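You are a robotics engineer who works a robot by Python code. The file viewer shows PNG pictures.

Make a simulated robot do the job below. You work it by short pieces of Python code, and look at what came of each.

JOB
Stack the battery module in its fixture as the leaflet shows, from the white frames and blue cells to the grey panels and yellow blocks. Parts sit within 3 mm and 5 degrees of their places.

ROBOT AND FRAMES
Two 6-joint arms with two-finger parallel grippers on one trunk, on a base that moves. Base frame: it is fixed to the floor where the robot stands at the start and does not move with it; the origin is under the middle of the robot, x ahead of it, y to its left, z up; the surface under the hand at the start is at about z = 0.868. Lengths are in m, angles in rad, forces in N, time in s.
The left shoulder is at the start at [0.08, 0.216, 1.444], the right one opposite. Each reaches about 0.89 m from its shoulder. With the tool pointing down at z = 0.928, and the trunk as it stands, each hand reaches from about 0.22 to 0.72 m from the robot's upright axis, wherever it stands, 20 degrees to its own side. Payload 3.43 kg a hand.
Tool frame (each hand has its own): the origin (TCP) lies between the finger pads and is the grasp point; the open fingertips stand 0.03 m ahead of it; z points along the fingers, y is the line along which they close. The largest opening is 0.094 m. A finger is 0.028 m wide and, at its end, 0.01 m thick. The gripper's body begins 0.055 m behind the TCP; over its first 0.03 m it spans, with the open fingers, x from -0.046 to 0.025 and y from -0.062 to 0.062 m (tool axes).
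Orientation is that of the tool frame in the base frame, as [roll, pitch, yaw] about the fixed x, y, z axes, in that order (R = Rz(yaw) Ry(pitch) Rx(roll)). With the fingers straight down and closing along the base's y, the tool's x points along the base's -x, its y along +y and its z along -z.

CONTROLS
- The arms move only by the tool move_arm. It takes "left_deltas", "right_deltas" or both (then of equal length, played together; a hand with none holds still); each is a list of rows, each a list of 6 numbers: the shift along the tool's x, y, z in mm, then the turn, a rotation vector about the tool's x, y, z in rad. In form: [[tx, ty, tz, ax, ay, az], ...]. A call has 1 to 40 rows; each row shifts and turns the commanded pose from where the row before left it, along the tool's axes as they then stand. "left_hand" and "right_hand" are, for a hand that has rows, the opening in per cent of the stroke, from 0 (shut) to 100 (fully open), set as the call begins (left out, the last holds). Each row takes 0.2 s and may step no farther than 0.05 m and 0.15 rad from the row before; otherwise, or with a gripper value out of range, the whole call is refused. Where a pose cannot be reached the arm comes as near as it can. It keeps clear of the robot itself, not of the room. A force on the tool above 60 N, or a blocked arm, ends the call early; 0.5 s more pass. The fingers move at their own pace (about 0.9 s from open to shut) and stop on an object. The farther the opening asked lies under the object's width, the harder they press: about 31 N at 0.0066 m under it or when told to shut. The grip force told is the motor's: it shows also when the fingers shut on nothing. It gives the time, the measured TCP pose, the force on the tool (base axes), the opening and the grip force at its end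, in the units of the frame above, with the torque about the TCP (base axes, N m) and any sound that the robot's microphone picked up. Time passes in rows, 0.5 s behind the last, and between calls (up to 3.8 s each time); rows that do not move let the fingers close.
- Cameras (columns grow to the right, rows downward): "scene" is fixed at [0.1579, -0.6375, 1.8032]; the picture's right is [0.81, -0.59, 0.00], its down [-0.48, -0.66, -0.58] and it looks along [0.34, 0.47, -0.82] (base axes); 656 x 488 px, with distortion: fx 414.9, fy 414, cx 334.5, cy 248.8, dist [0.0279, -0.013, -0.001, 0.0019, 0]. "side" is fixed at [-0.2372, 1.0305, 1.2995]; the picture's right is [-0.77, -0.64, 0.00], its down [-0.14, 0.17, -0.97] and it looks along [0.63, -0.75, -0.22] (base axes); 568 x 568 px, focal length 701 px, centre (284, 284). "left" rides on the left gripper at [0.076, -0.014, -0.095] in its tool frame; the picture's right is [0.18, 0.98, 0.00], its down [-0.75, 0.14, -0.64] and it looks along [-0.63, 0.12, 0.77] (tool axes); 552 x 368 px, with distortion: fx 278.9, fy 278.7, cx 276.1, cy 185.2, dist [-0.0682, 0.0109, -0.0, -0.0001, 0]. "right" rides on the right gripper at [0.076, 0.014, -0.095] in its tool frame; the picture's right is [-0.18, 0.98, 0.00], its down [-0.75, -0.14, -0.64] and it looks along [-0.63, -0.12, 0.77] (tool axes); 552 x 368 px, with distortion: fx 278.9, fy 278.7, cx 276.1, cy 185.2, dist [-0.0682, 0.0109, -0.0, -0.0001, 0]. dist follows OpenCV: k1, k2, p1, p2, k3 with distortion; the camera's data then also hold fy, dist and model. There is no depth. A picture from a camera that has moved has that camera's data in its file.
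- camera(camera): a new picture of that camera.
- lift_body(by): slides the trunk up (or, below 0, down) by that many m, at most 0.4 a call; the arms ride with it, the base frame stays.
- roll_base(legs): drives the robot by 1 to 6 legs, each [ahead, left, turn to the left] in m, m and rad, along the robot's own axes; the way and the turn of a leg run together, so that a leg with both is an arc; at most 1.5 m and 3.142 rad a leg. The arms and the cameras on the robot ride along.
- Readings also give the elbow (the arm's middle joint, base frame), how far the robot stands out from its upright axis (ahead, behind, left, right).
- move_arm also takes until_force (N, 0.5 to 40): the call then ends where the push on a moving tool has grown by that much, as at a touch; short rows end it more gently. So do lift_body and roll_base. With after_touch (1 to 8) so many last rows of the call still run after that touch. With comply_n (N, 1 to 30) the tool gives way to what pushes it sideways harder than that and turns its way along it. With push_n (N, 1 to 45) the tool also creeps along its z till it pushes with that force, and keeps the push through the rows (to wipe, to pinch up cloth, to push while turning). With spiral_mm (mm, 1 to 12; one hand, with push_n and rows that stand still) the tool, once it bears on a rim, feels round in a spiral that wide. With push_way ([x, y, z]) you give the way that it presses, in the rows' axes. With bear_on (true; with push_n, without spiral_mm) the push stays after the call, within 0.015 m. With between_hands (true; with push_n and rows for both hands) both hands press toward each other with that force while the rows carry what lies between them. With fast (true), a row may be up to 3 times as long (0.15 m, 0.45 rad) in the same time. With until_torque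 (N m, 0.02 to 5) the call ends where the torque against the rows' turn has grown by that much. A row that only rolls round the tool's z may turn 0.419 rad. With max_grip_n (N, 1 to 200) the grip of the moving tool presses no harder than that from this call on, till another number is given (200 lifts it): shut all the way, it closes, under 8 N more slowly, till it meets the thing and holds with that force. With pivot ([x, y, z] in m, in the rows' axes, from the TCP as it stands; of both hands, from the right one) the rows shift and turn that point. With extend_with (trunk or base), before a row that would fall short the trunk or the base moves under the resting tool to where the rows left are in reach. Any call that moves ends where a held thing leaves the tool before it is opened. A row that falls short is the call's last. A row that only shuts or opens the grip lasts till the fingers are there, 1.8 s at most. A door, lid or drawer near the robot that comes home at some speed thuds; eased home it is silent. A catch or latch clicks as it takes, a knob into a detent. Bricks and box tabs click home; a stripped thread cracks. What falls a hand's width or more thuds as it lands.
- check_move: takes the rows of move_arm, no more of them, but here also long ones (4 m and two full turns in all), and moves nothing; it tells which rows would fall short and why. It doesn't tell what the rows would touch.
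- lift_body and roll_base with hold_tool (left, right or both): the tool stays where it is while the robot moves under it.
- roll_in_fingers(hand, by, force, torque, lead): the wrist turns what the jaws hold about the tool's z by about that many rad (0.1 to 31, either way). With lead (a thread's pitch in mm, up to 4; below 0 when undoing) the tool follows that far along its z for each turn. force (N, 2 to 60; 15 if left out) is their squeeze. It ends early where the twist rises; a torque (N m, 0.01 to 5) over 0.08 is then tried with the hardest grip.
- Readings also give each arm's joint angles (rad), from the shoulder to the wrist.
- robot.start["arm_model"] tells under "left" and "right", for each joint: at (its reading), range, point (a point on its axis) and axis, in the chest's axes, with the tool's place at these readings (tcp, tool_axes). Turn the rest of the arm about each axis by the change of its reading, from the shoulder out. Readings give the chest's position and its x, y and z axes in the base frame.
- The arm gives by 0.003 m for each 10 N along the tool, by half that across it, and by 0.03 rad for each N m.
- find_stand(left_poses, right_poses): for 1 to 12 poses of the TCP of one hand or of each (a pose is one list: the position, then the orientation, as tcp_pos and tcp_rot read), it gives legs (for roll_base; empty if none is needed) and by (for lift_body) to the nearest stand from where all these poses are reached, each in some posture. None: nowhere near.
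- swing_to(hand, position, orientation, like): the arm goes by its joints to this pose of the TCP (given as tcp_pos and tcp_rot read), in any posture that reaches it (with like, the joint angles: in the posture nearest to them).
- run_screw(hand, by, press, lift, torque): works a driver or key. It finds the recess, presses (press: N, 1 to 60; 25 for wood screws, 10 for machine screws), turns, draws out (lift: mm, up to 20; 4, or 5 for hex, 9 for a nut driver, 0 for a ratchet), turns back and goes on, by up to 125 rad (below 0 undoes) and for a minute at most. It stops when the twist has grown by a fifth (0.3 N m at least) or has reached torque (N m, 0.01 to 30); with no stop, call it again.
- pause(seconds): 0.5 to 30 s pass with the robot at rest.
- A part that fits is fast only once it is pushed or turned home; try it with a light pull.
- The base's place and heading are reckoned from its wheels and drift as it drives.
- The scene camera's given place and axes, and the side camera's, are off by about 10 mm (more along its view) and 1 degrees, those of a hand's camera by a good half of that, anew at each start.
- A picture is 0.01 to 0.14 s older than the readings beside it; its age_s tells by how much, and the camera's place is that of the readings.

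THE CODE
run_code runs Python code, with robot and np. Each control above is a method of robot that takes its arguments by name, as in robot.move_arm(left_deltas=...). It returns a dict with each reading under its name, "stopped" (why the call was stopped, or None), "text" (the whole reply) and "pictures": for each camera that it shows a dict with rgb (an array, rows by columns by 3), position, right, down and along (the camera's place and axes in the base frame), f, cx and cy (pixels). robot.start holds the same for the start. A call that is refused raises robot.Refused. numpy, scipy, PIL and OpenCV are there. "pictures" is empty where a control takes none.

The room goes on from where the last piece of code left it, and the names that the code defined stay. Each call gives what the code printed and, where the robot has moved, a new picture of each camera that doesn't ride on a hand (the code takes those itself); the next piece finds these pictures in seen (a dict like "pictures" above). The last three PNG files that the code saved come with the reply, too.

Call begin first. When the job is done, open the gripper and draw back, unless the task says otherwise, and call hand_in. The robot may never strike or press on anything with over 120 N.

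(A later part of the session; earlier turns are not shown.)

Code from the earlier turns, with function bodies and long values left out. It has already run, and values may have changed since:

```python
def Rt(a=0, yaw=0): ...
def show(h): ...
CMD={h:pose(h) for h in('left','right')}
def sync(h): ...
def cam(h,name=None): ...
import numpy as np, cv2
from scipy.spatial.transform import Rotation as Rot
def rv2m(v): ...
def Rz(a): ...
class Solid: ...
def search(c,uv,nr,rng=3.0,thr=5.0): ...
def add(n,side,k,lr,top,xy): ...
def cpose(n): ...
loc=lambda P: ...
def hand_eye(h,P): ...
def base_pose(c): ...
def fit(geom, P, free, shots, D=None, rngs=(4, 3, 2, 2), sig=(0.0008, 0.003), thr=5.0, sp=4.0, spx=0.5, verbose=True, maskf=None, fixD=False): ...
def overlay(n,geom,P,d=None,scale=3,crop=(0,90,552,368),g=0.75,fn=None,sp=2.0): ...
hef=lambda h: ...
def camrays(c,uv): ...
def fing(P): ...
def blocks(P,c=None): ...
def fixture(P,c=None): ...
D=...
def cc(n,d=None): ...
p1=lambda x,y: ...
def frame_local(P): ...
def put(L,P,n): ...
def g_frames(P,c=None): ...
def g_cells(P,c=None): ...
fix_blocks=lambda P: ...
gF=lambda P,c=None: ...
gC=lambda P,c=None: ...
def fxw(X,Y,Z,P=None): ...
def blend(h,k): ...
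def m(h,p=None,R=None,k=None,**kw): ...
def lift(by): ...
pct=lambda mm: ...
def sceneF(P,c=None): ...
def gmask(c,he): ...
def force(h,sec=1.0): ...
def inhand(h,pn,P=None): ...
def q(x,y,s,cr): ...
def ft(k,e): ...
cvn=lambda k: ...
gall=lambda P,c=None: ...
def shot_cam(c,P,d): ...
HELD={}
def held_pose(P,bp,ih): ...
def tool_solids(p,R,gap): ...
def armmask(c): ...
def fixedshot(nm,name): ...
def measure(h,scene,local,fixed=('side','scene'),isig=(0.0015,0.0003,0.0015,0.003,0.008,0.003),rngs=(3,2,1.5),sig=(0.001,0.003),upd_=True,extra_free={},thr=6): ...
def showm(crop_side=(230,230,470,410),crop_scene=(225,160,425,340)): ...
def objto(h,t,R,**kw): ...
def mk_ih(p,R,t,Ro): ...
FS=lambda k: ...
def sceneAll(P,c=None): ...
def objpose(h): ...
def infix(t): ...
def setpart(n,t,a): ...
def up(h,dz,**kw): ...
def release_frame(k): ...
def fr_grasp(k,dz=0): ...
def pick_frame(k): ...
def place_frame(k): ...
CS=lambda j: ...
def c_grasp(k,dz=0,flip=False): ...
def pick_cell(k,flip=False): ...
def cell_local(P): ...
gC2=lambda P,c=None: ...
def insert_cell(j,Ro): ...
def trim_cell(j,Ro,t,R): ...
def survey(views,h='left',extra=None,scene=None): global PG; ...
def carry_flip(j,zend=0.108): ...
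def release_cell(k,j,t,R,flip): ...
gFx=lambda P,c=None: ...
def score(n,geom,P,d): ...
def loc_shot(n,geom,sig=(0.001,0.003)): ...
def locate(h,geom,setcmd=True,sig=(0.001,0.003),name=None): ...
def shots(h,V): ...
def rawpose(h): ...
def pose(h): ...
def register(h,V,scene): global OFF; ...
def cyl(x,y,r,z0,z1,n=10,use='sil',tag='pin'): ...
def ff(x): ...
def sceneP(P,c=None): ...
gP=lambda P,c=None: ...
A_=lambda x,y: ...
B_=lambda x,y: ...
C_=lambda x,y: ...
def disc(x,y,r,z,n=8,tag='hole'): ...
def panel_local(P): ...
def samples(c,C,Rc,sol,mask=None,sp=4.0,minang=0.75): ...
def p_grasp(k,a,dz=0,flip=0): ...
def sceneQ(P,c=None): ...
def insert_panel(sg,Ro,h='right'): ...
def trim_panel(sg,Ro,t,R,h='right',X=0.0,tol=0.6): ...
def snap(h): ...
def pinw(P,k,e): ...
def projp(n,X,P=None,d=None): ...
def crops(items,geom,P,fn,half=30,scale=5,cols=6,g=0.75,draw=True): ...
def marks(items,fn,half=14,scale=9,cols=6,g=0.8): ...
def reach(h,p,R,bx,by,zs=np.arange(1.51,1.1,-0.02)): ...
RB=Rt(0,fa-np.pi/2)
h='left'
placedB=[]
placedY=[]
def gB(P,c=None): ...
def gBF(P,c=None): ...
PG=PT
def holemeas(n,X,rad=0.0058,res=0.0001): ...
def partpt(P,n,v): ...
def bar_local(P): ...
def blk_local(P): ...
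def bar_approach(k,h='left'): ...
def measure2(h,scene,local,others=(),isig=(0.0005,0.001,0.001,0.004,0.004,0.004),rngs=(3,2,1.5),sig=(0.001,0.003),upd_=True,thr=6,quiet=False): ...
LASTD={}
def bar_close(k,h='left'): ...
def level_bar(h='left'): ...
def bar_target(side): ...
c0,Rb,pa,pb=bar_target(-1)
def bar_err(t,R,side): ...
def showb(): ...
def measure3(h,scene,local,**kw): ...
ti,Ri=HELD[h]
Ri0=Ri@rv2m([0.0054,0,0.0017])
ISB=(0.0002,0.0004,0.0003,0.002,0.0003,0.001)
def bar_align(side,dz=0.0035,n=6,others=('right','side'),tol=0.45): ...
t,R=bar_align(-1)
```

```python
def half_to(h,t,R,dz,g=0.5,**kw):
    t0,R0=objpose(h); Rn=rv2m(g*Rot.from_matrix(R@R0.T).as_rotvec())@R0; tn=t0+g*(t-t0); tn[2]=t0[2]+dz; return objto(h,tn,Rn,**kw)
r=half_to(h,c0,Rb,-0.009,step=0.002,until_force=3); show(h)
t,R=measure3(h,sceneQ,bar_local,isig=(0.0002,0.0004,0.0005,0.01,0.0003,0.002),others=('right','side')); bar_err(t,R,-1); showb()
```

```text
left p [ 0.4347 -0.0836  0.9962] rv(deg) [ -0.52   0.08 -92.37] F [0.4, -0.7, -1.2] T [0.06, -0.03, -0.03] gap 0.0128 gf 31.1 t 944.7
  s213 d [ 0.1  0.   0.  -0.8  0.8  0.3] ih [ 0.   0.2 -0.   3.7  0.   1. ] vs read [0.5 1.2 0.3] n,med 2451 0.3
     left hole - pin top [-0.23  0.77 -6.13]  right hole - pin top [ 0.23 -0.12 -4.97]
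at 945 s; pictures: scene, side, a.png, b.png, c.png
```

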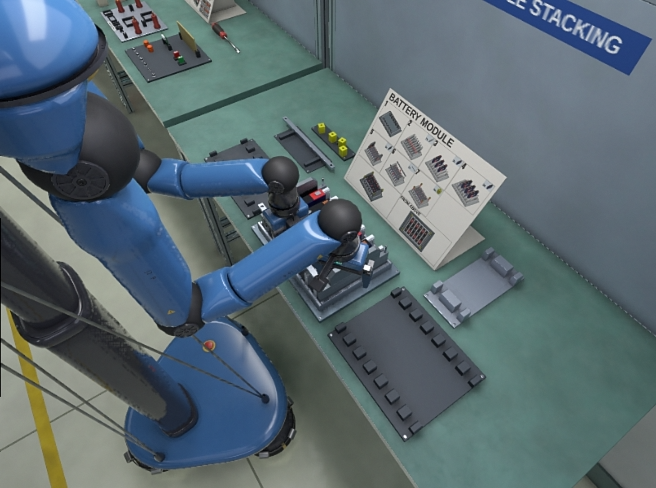

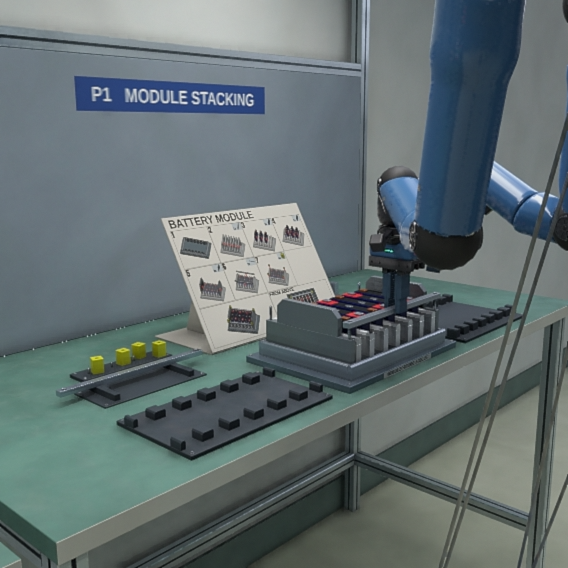

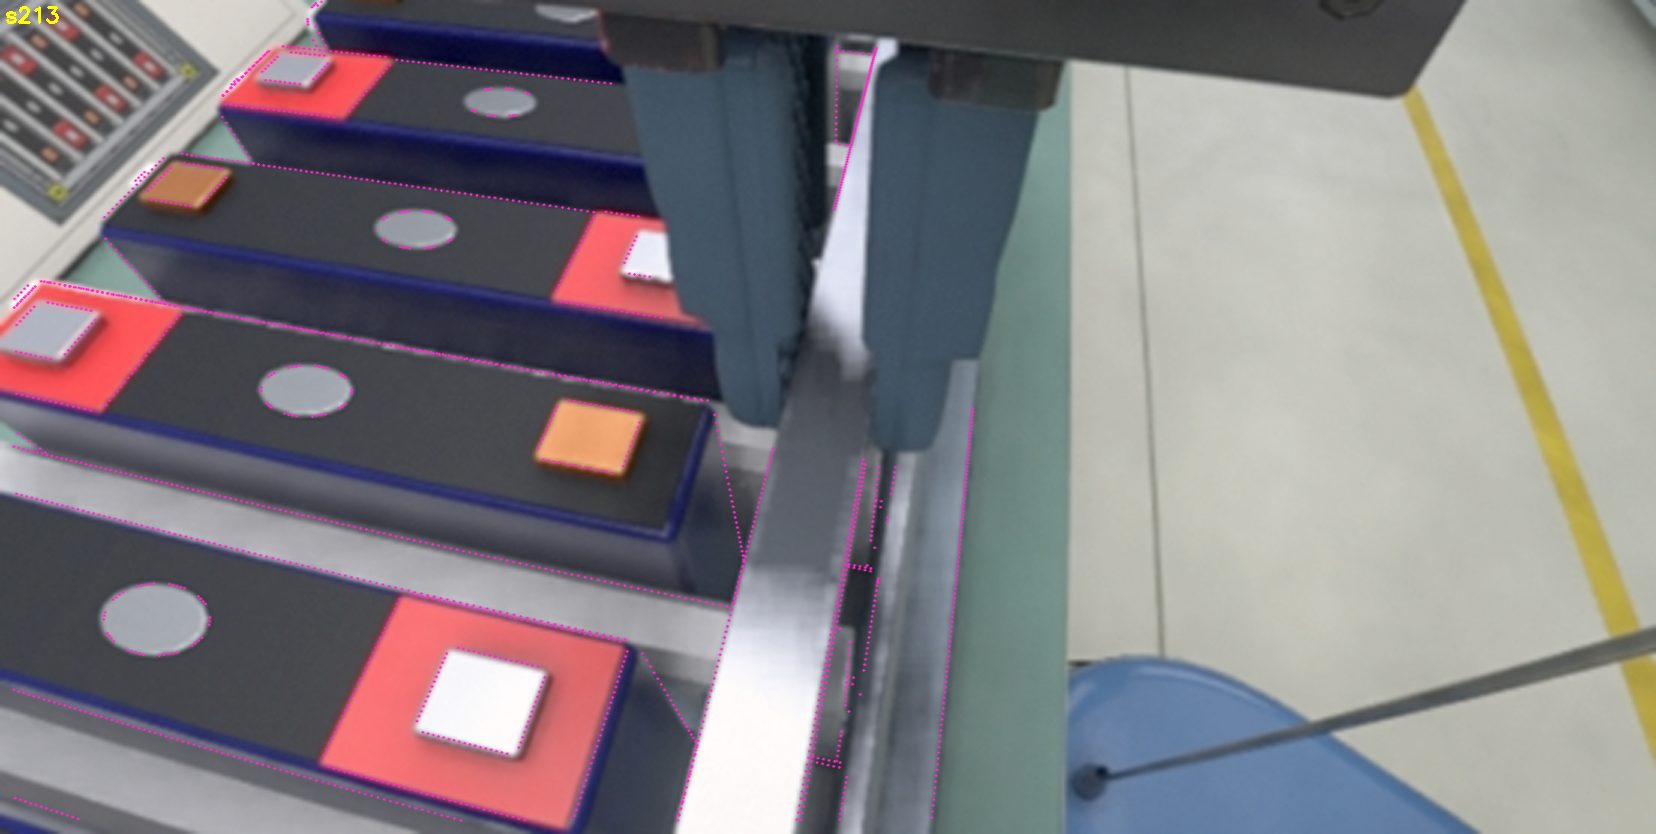

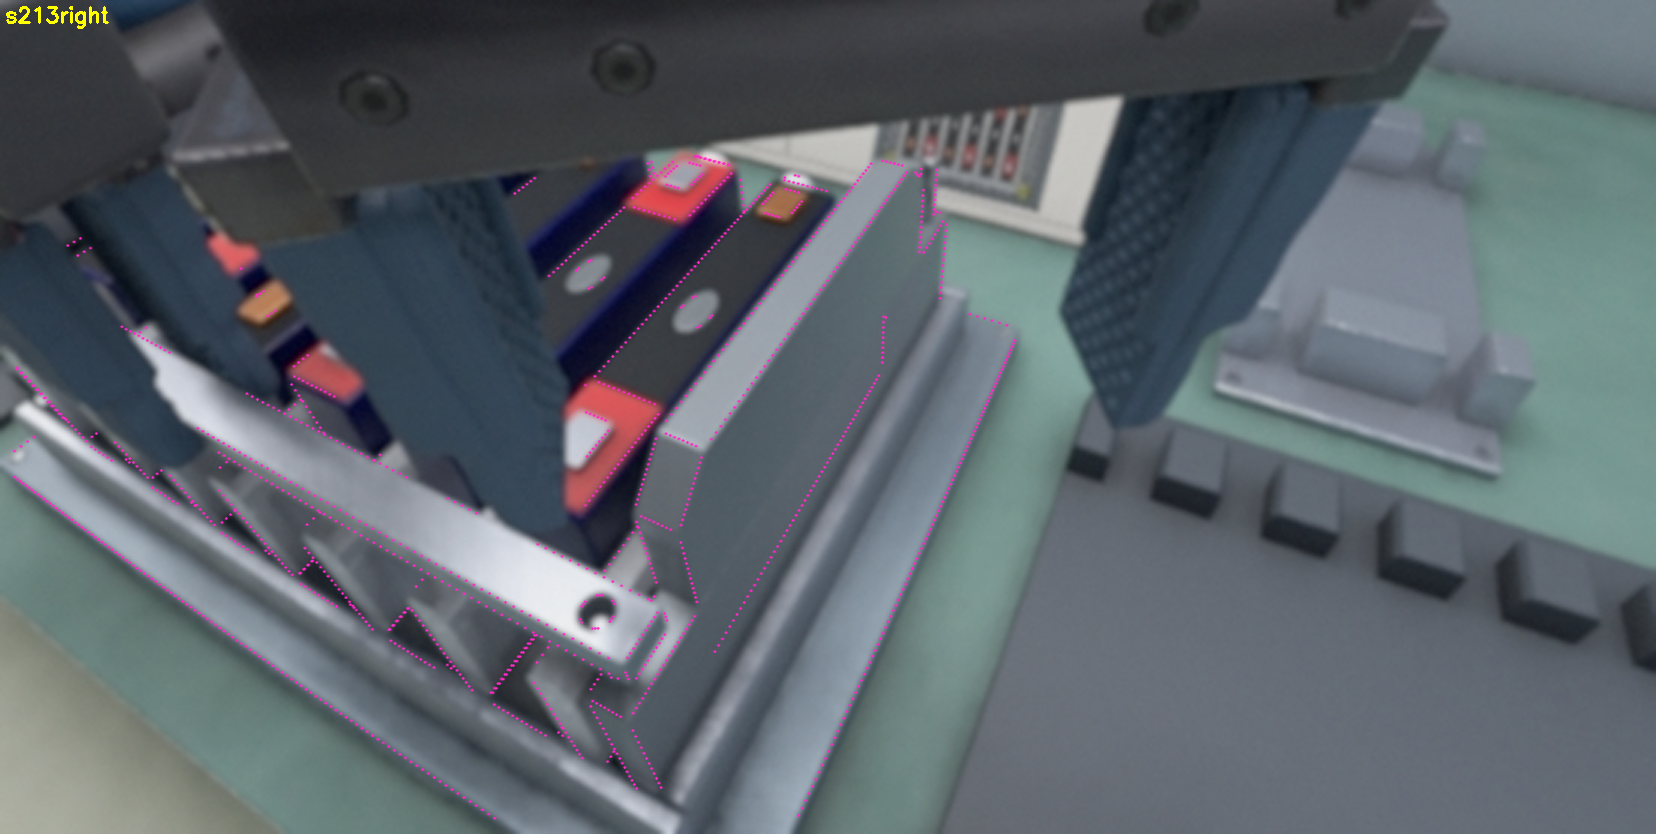

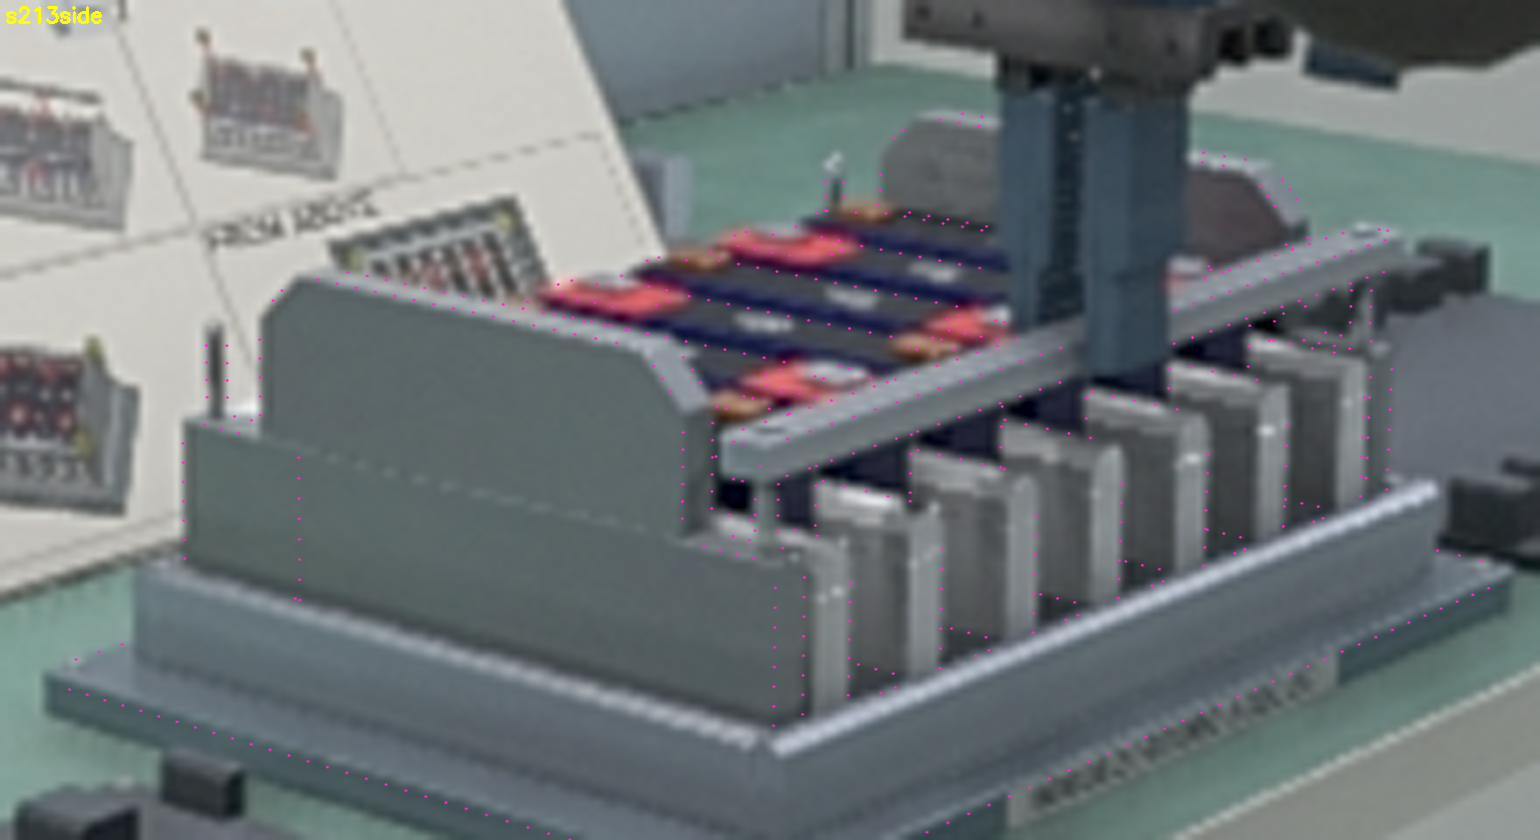

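```python
r=half_to(h,c0,Rb,-0.0245,step=0.003,until_force=4); show(h)
t,R=measure3(h,sceneQ,bar_local,isig=(0.0002,0.0004,0.0005,0.006,0.0003,0.002),others=('right','side')); bar_err(t,R,-1); print(infix(t)); showb()
```

```text
STOPPED: stopped in row 12 (left hand): the force on the tool changed by as much as was asked; the commanded pose now lies on the row's line, as far along as the tool got
left p [ 0.4352 -0.0819  0.9754] rv(deg) [  0.12   0.06 -92.37] F [0.6, 0.4, -1.2] T [0.01, 0.0, -0.04] gap 0.0128 gf 31.7 t 947.7
  s215 d [ 0.1 -0.   0.  -0.9  0.6  0.3] ih [-0.  -0.4  0.1 -1.3  0.  -0.4] vs read [ 0.9 -0.7 -1.2] n,med 2220 0.29
     left hole - pin top [  1.21   0.3  -28.28]  right hole - pin top [  0.86  -0.59 -27.19]
[-94.   -0.7  69.5]
at 948 s; pictures: scene, side, a.png, b.png, c.png
```

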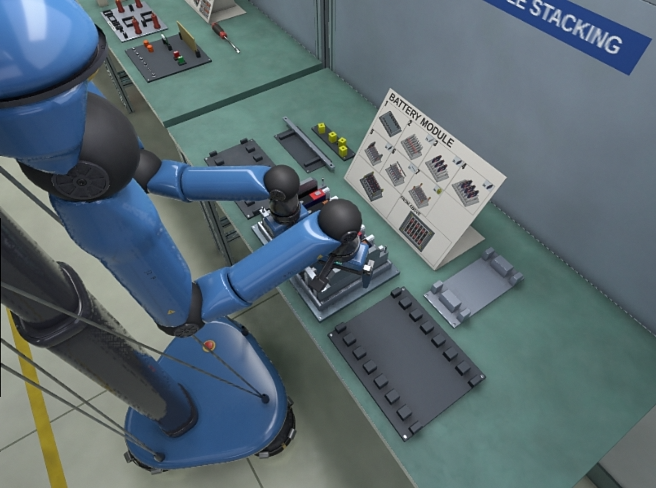

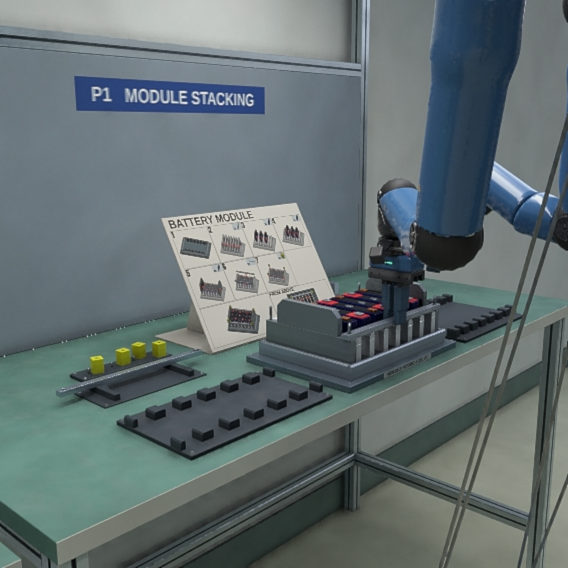

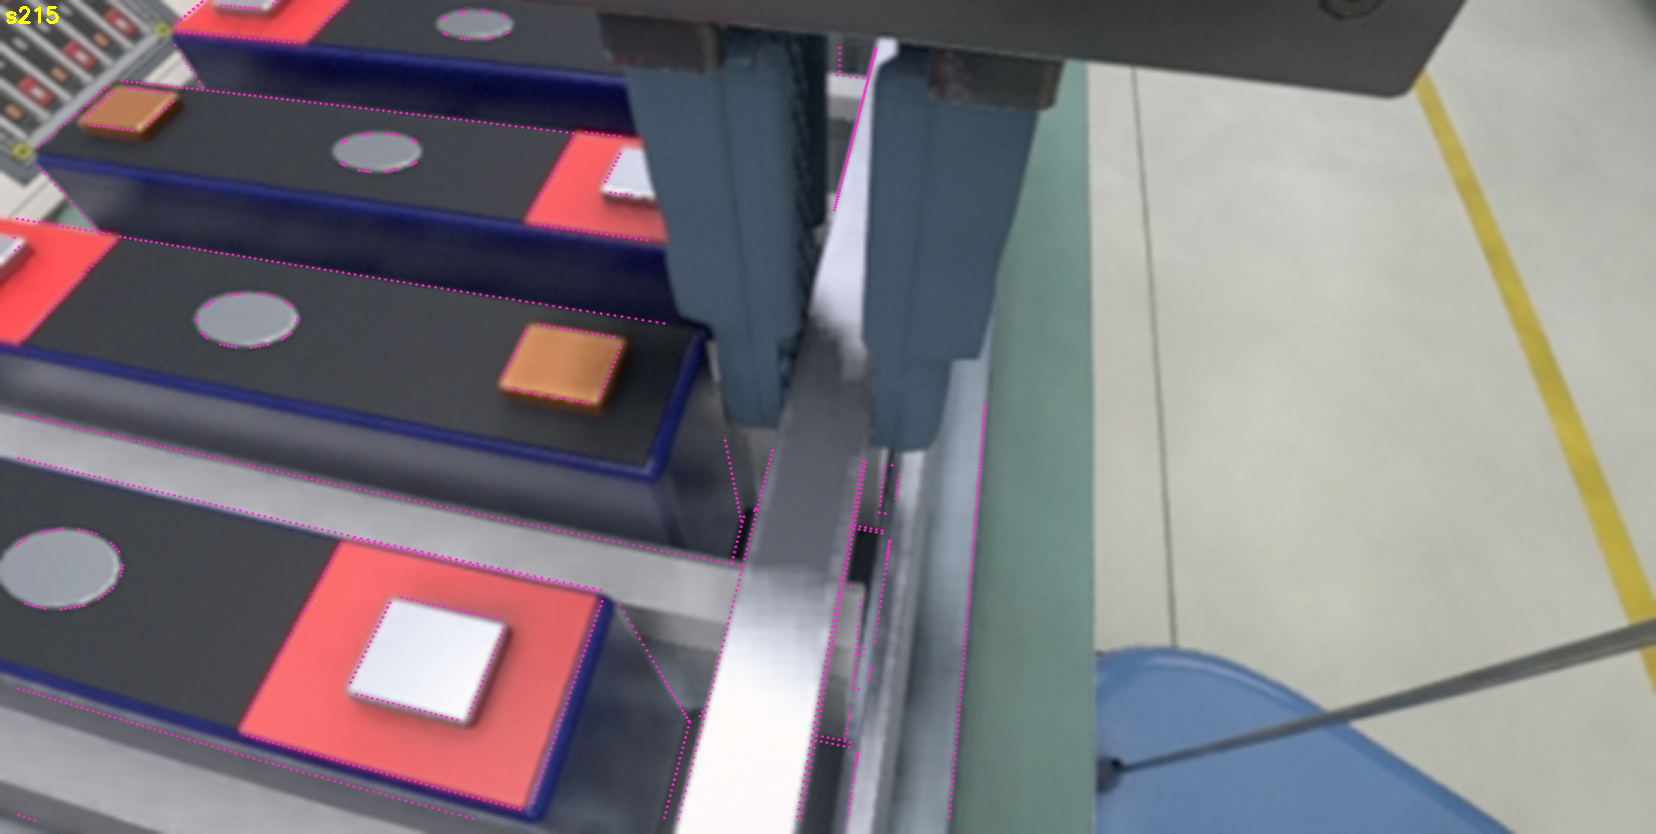

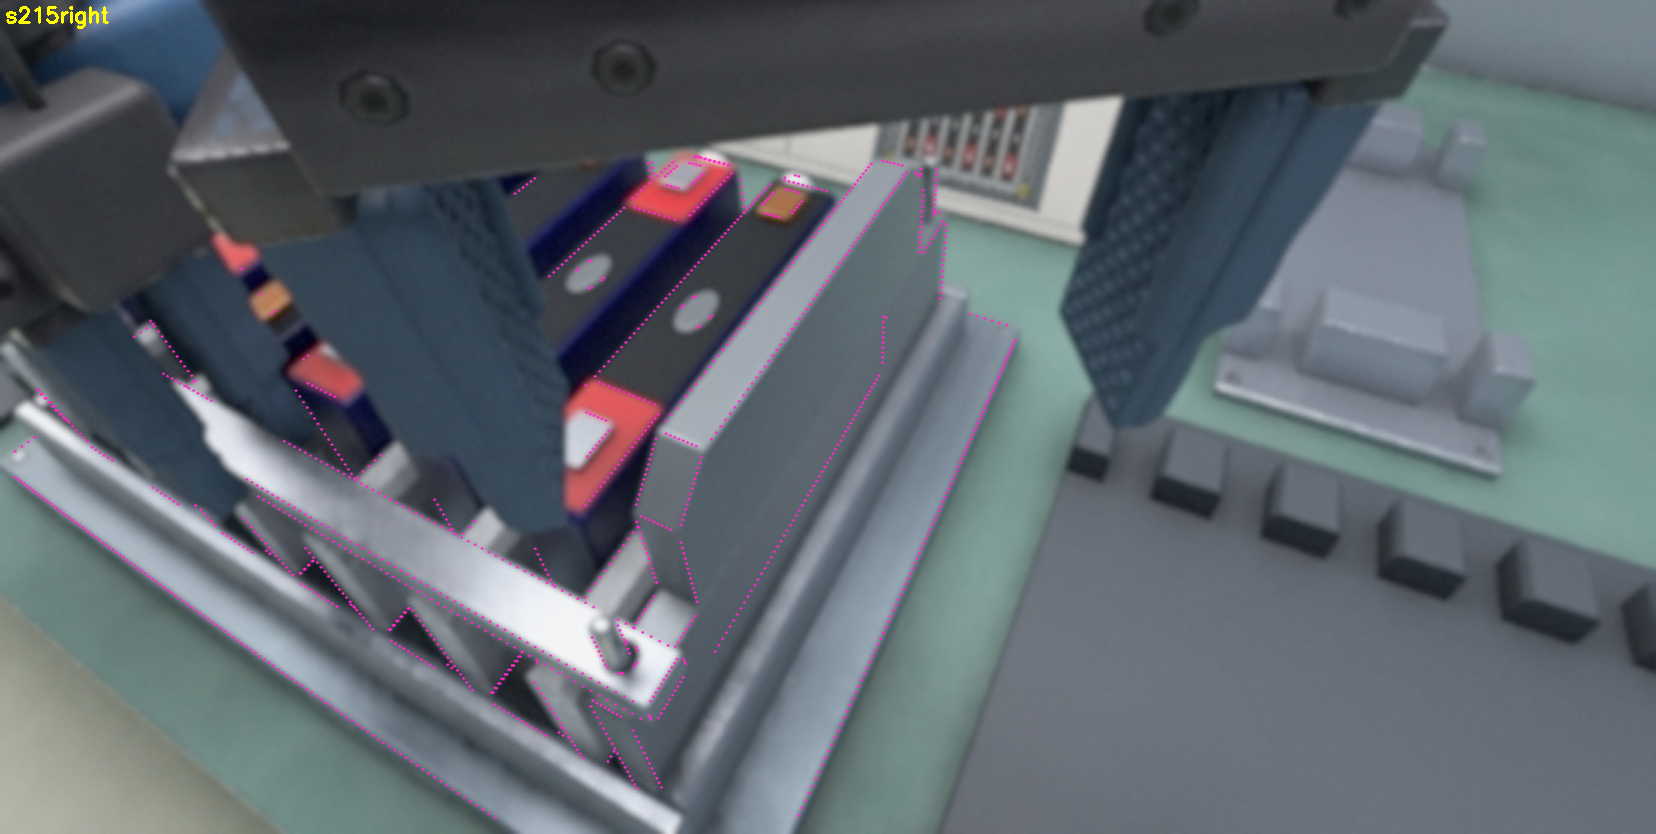

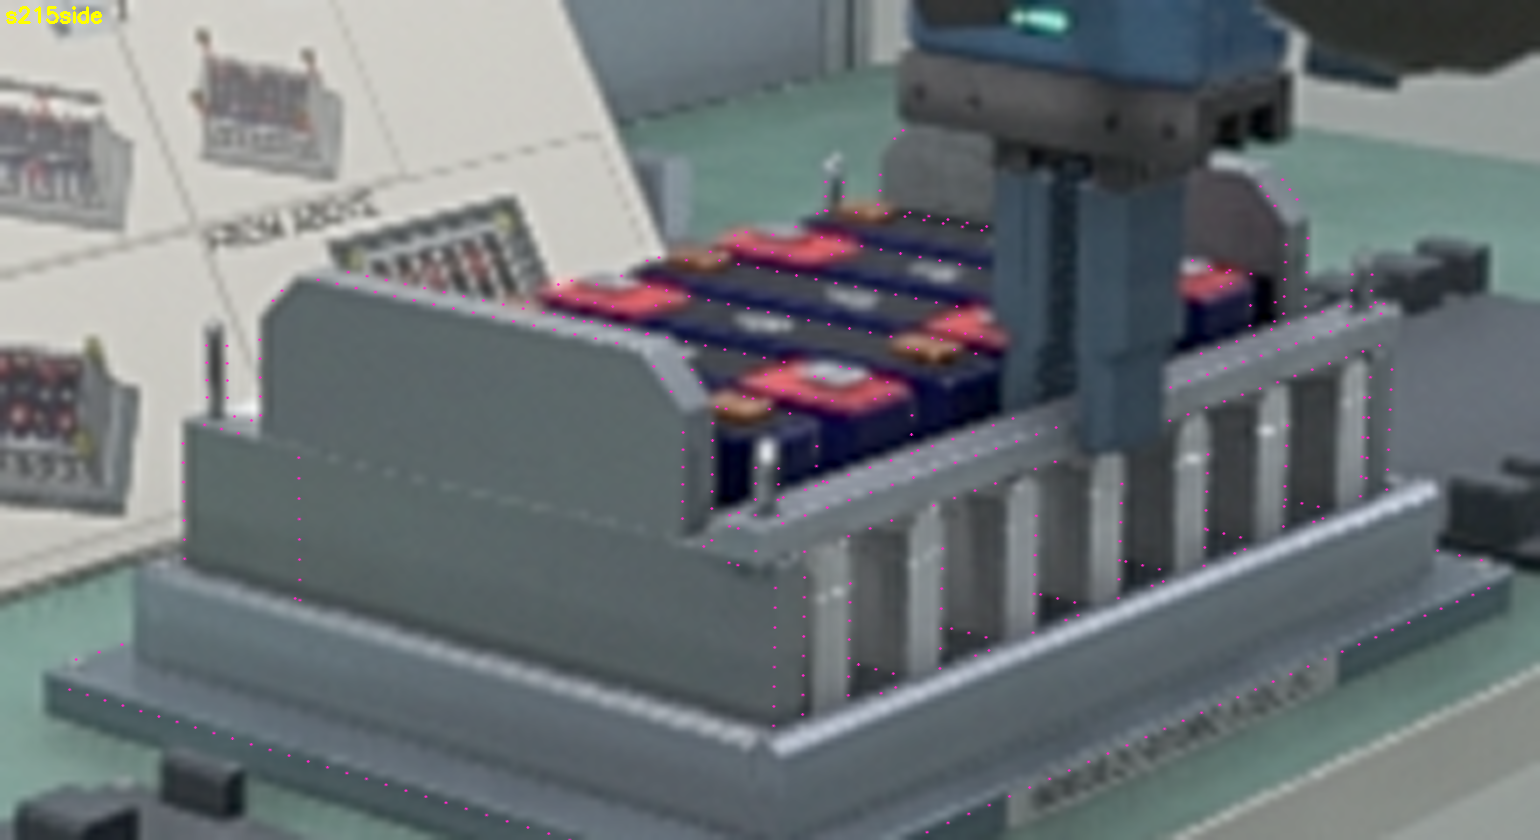

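```python
tg=c0.copy(); tg[2]=t[2]+0.0003; tg[:2]+=Rb[:2,0]*-0.0002
objto(h,tg,R,step=0.001,until_force=3); show(h)
t,R=measure3(h,sceneQ,bar_local,isig=ISB,others=('right','side')); bar_err(t,R,-1); print(infix(t))
m(h,grip=pct(18.5),hold=4); show(h); up(h,0.03,step=0.006); up(h,0.035); show(h)
def setbar(k,t,R):
    n=f'B{k}'; PG[n+'x'],PG[n+'y'],PG[n+'z']=t[0],t[1],PG['fz']+0.0695; PG[n+'a']=np.arctan2(R[1,0],R[0,0]); placedB.append(k)
setbar(0,t,R)
_sQ=sceneQ
def sceneQ(P,c=None): return _sQ(P)+sum([put(bar_local(P),P,f'B{k}') for k in placedB],[])+sum([put(blk_local(P),P,f'Y{k}') for k in placedY],[])
_,s=locate(h,sceneQ); overlay(s,sceneQ,PG,D[s],fn='a.png');
```

```text
STOPPED: stopped in row 1 (left hand): the force on the tool changed by as much as was asked; the commanded pose now lies on the row's line, as far along as the tool got
left p [ 0.4352 -0.082   0.9751] rv(deg) [  0.03  -0.03 -92.43] F [-0.1, 1.0, 0.6] T [-0.06, 0.0, 0.0] gap 0.0128 gf 31.2 t 948.5
  s217 d [ 0.1 -0.   0.  -0.7  0.5  0. ] ih [-0.  -0.1  0.1 -0.4  0.  -0.1] vs read [ 0.9 -0.7 -1.1] n,med 2202 0.27
     left hole - pin top [  1.25   0.14 -28.47]  right hole - pin top [  0.84  -0.74 -27.24]
[-94.   -0.8  69.4]
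left p [ 0.4352 -0.082   0.975 ] rv(deg) [  0.03  -0.03 -92.43] F [-1.5, 0.7, -0.2] T [-0.01, 0.01, 0.01] gap 0.0184 gf 0.1 t 950.2
left p [ 0.4364 -0.0851  1.0385] rv(deg) [  0.03  -0.03 -92.43] F [-0.6, 0.3, -0.5] T [0.0, 0.02, -0.01] gap 0.0182 gf 0.1 t 953.2
  s218 loc d [ 0.1 -2.7 -0.   6.4 -2.4  3.1] vs reading [-0.1 -0.3  0.5] n,med,score 1050 0.33 676
at 953 s; pictures: scene, side, a.png
```

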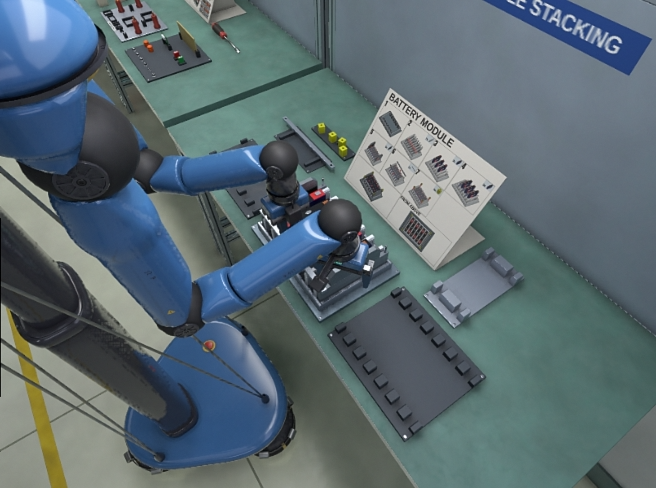

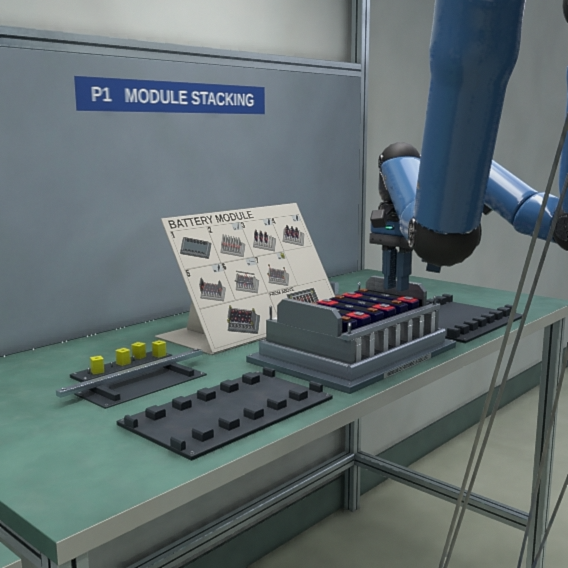

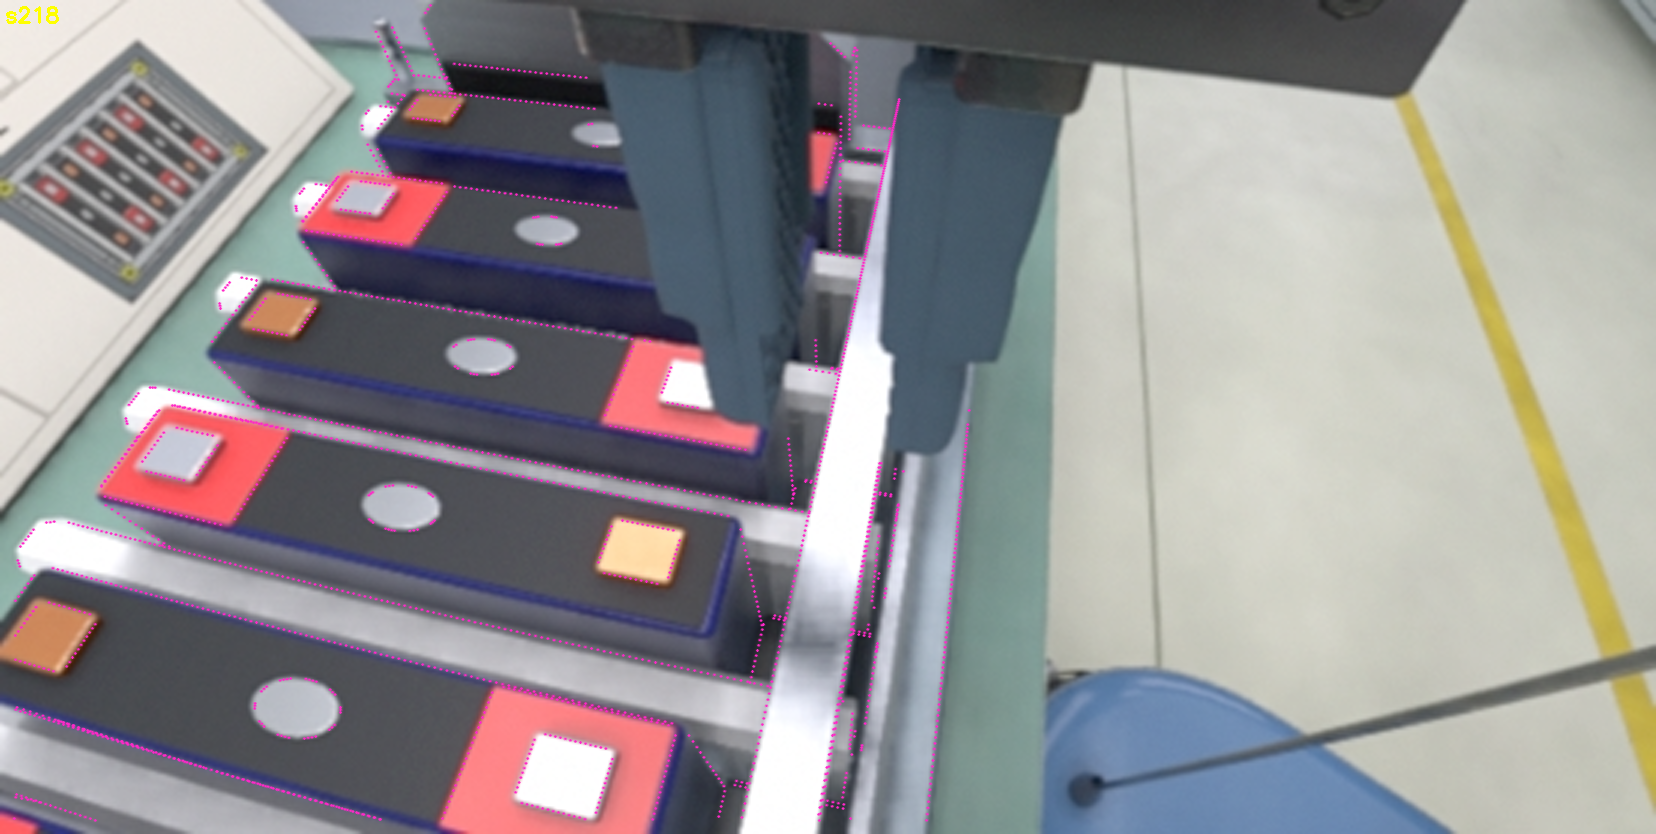

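```python
Rg=Rt(0,PG['fa']-np.pi/2)
pc=fxw(-0.0955,-0.0005,0); 
m(h,[pc[0],pc[1],1.01],Rg,grip=pct(20.5)); locate(h,sceneQ)
m(h,[pc[0],pc[1],0.988],Rg,step=0.006); locate(h,sceneQ); print(infix(CMD[h][0]))
r=half=m(h,[pc[0],pc[1],0.978],Rg,step=0.003,until_force=4); locate(h,sceneQ); print(infix(CMD[h][0]),(Rot.from_matrix(CMD[h][1]@Rg.T).as_rotvec()*1000).round(1)); show(h)
```

```text
s219 loc d [ 1.   1.9 -2.1 -3.6  3.5 -0.3] vs reading [-1.4  1.   0.4] n,med,score 1006 0.37 625
  s220 loc d [-0.3 -1.1  1.   0.4 -1.2 -1.8] vs reading [ 0.5 -0.6 -0.8] n,med,score 859 0.34 518
[-95.8  -1.6 114.9]
  s221 loc d [-1.2  0.7  0.8  0.9 -0.6 -2.1] vs reading [-0.3 -0.2 -0.4] n,med,score 858 0.35 487
[-96.7   0.1 104.8] [ 0.9 -0.6 -2.1]
left p [ 0.4341 -0.0814  0.9792] rv(deg) [  0.07   0.12 -92.49] F [0.7, 0.1, 0.3] T [0.0, 0.02, -0.03] gap 0.0204 gf 0.0 t 957.8
at 958 s; pictures: scene, side
```

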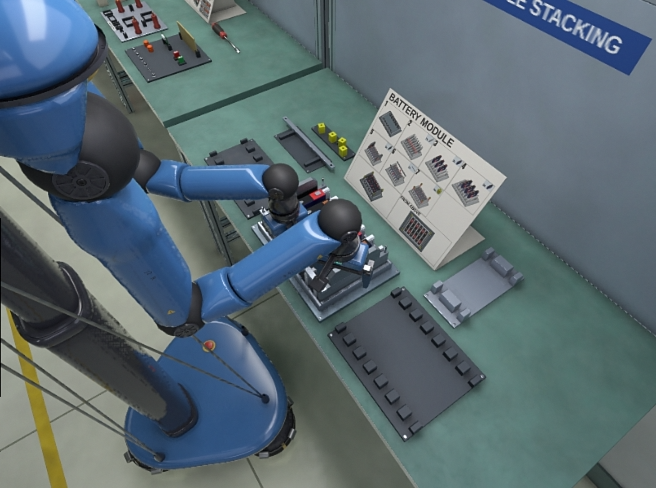

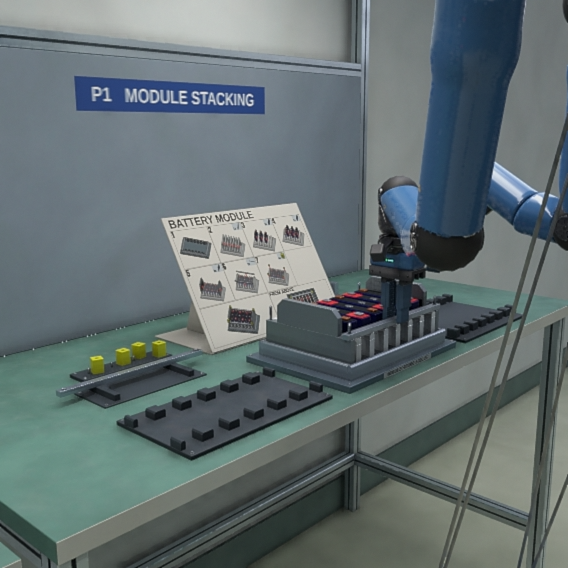

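```python
m(h,grip=pct(15.3),hold=4); show(h); m(h,grip=pct(20),hold=3); up(h,0.03,step=0.006); up(h,0.02); show(h)
_,s=locate(h,sceneQ); c2=cam('right',s+'r'); c2['bp']=CMD['right']; D[s+'r']=LASTD['right'][1]
PT,DD=fit(sceneQ,PG,{'B0x':0.002,'B0y':0.001,'B0a':0.004},[s,s+'r'],dict(D),rngs=(4,3,2,1.5),sig=(0.002,0.005),verbose=False); D.update(DD); PG=PT
print(infix(partpt(PG,'B0',[0,0,0])),PG['B0a']-PG['fa']); bar_err(partpt(PG,'B0',[0,0,0]),Rz(PG['B0a']),-1)
overlay(s,sceneQ,PG,D[s],fn='a.png'); overlay(s+'r',sceneQ,PG,D[s+'r'],fn='b.png');
```

```text
left p [ 0.4338 -0.0811  0.9788] rv(deg) [  0.07   0.12 -92.49] F [0.7, 0.4, 1.1] T [0.02, 0.0, 0.02] gap 0.0154 gf 0.5 t 959.4
left p [ 0.4335 -0.0801  1.0298] rv(deg) [  0.07   0.12 -92.49] F [0.5, 0.5, 0.7] T [0.0, 0.0, -0.02] gap 0.0202 gf 0.2 t 963.3
  s222 loc d [ 0.2  1.2  0.3  3.3 -2.8  2.5] vs reading [ 0.5 -0.3 -0.7] n,med,score 816 0.37 495
[-96.1  -0.4  69.5] -0.0006643219168879638
     left hole - pin top [ -1.01   0.6  -27.72]  right hole - pin top [ -0.99  -0.3  -27.69]
at 963 s; pictures: scene, side, a.png, b.png
```

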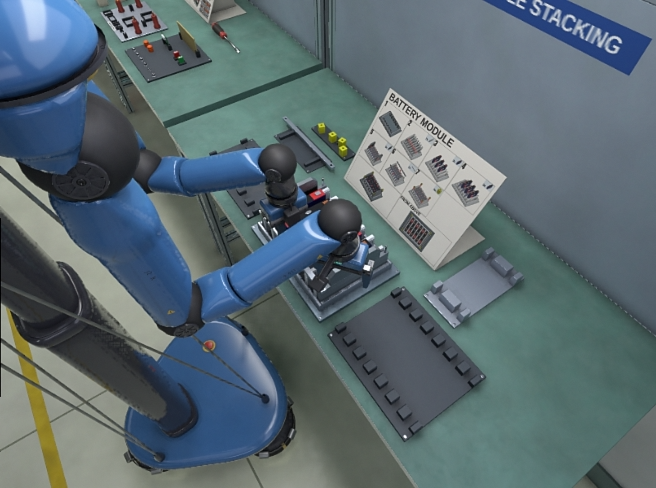

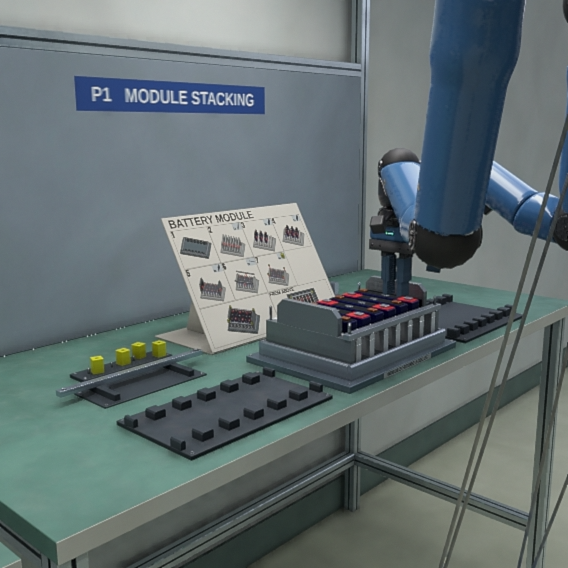

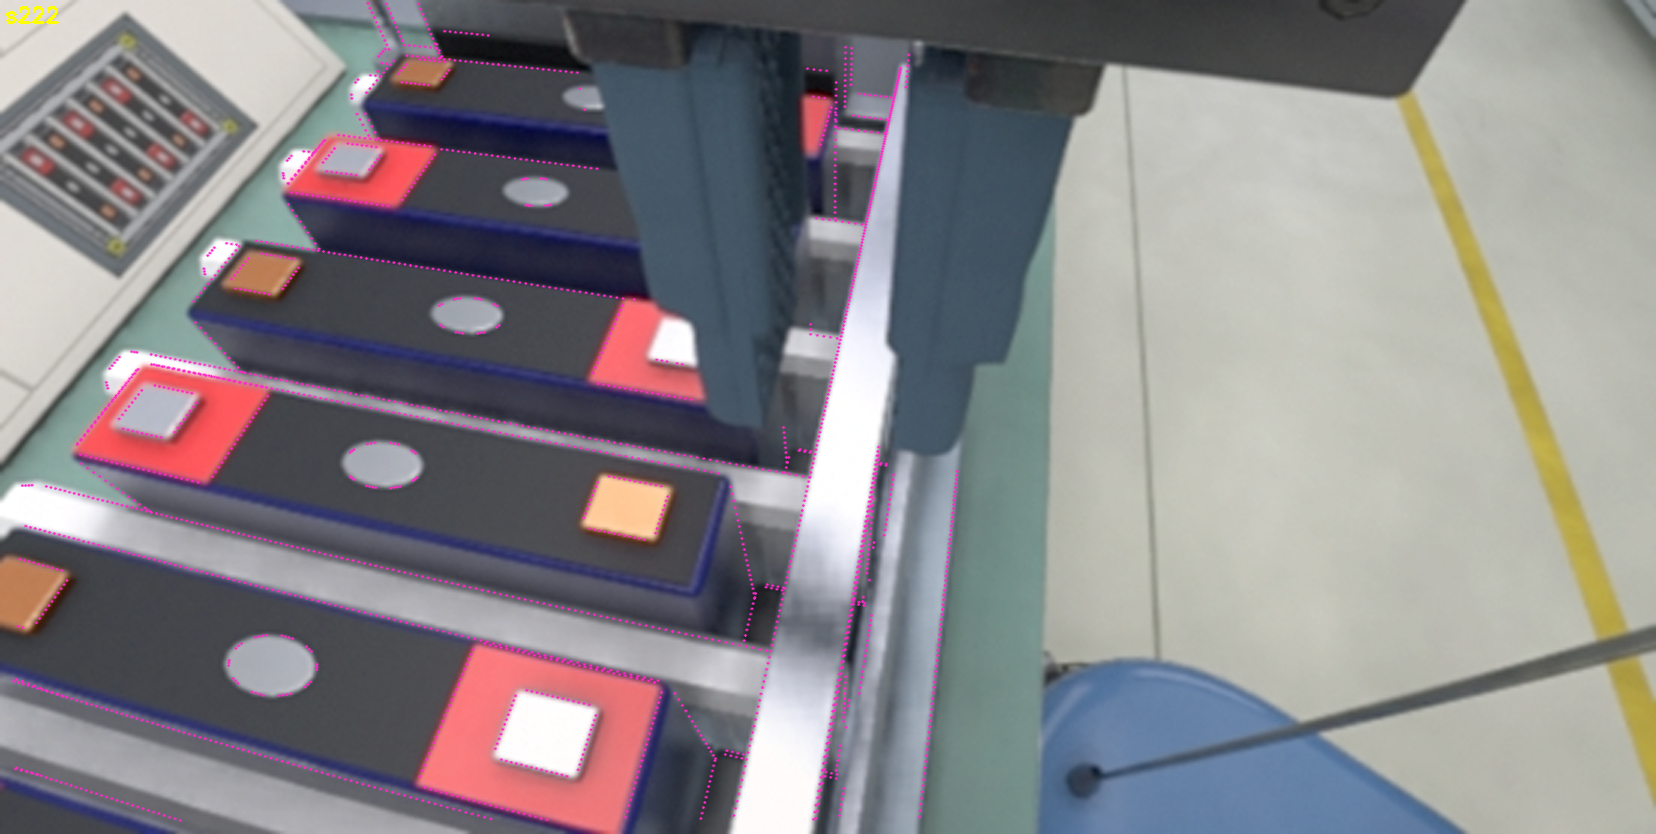

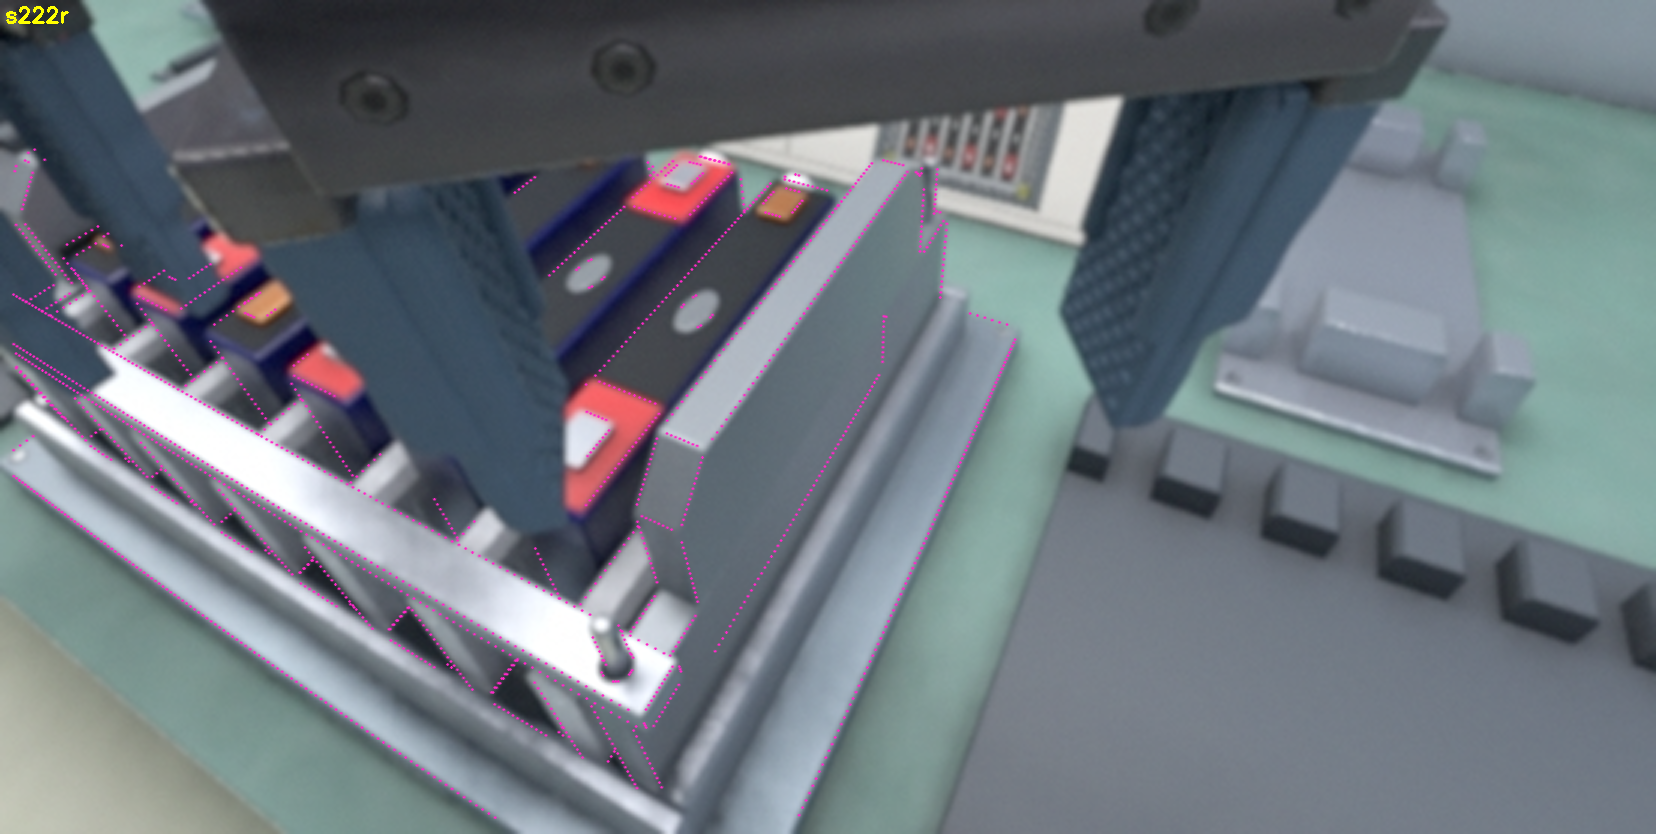

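```python
def park_right(): m('right',[0.50,-0.34,1.10],Rt(0.3,0.2)); m('right',[0.55,-0.42,1.2],Rt(0.5,-0.1))
park_right()
m(h,[0.52,-0.05,1.04],RB); m(h,[0.60,0.12,1.07],RB); m(h,[0.735,0.29,1.10],RB); lift(-0.115)
p,Rg,s=bar_approach(1); show(h); overlay(s,gB,PG,D[s],fn='a.png');
```

```text
trunk [-0.722, 0.118] None
  s223 loc d [ 0.5 -0.7  1.7 -1.   9.3  0.3] vs reading [ 1.6 -0.3  1.4] n,med,score 444 0.16 384
  s224 loc d [-1.2 -0.1  1.5 -1.  11.4 -0. ] vs reading [ 2.  -0.6  1.8] n,med,score 461 0.19 363
  s225 loc d [0.6 0.3 0.5 1.5 9.4 0. ] vs reading [-0.2  0.1  1.7] n,med,score 463 0.2 359
err [0.6 0.3 0.5] [1.5 9.4 0. ]
left p [0.7457 0.2944 0.9065] rv(deg) [  0.6   -0.63 -92.49] F [0.0, 0.3, -0.1] T [-0.01, -0.01, -0.01] gap 0.0284 gf 0.1 t 981.2
at 981 s; pictures: scene, side, a.png
```

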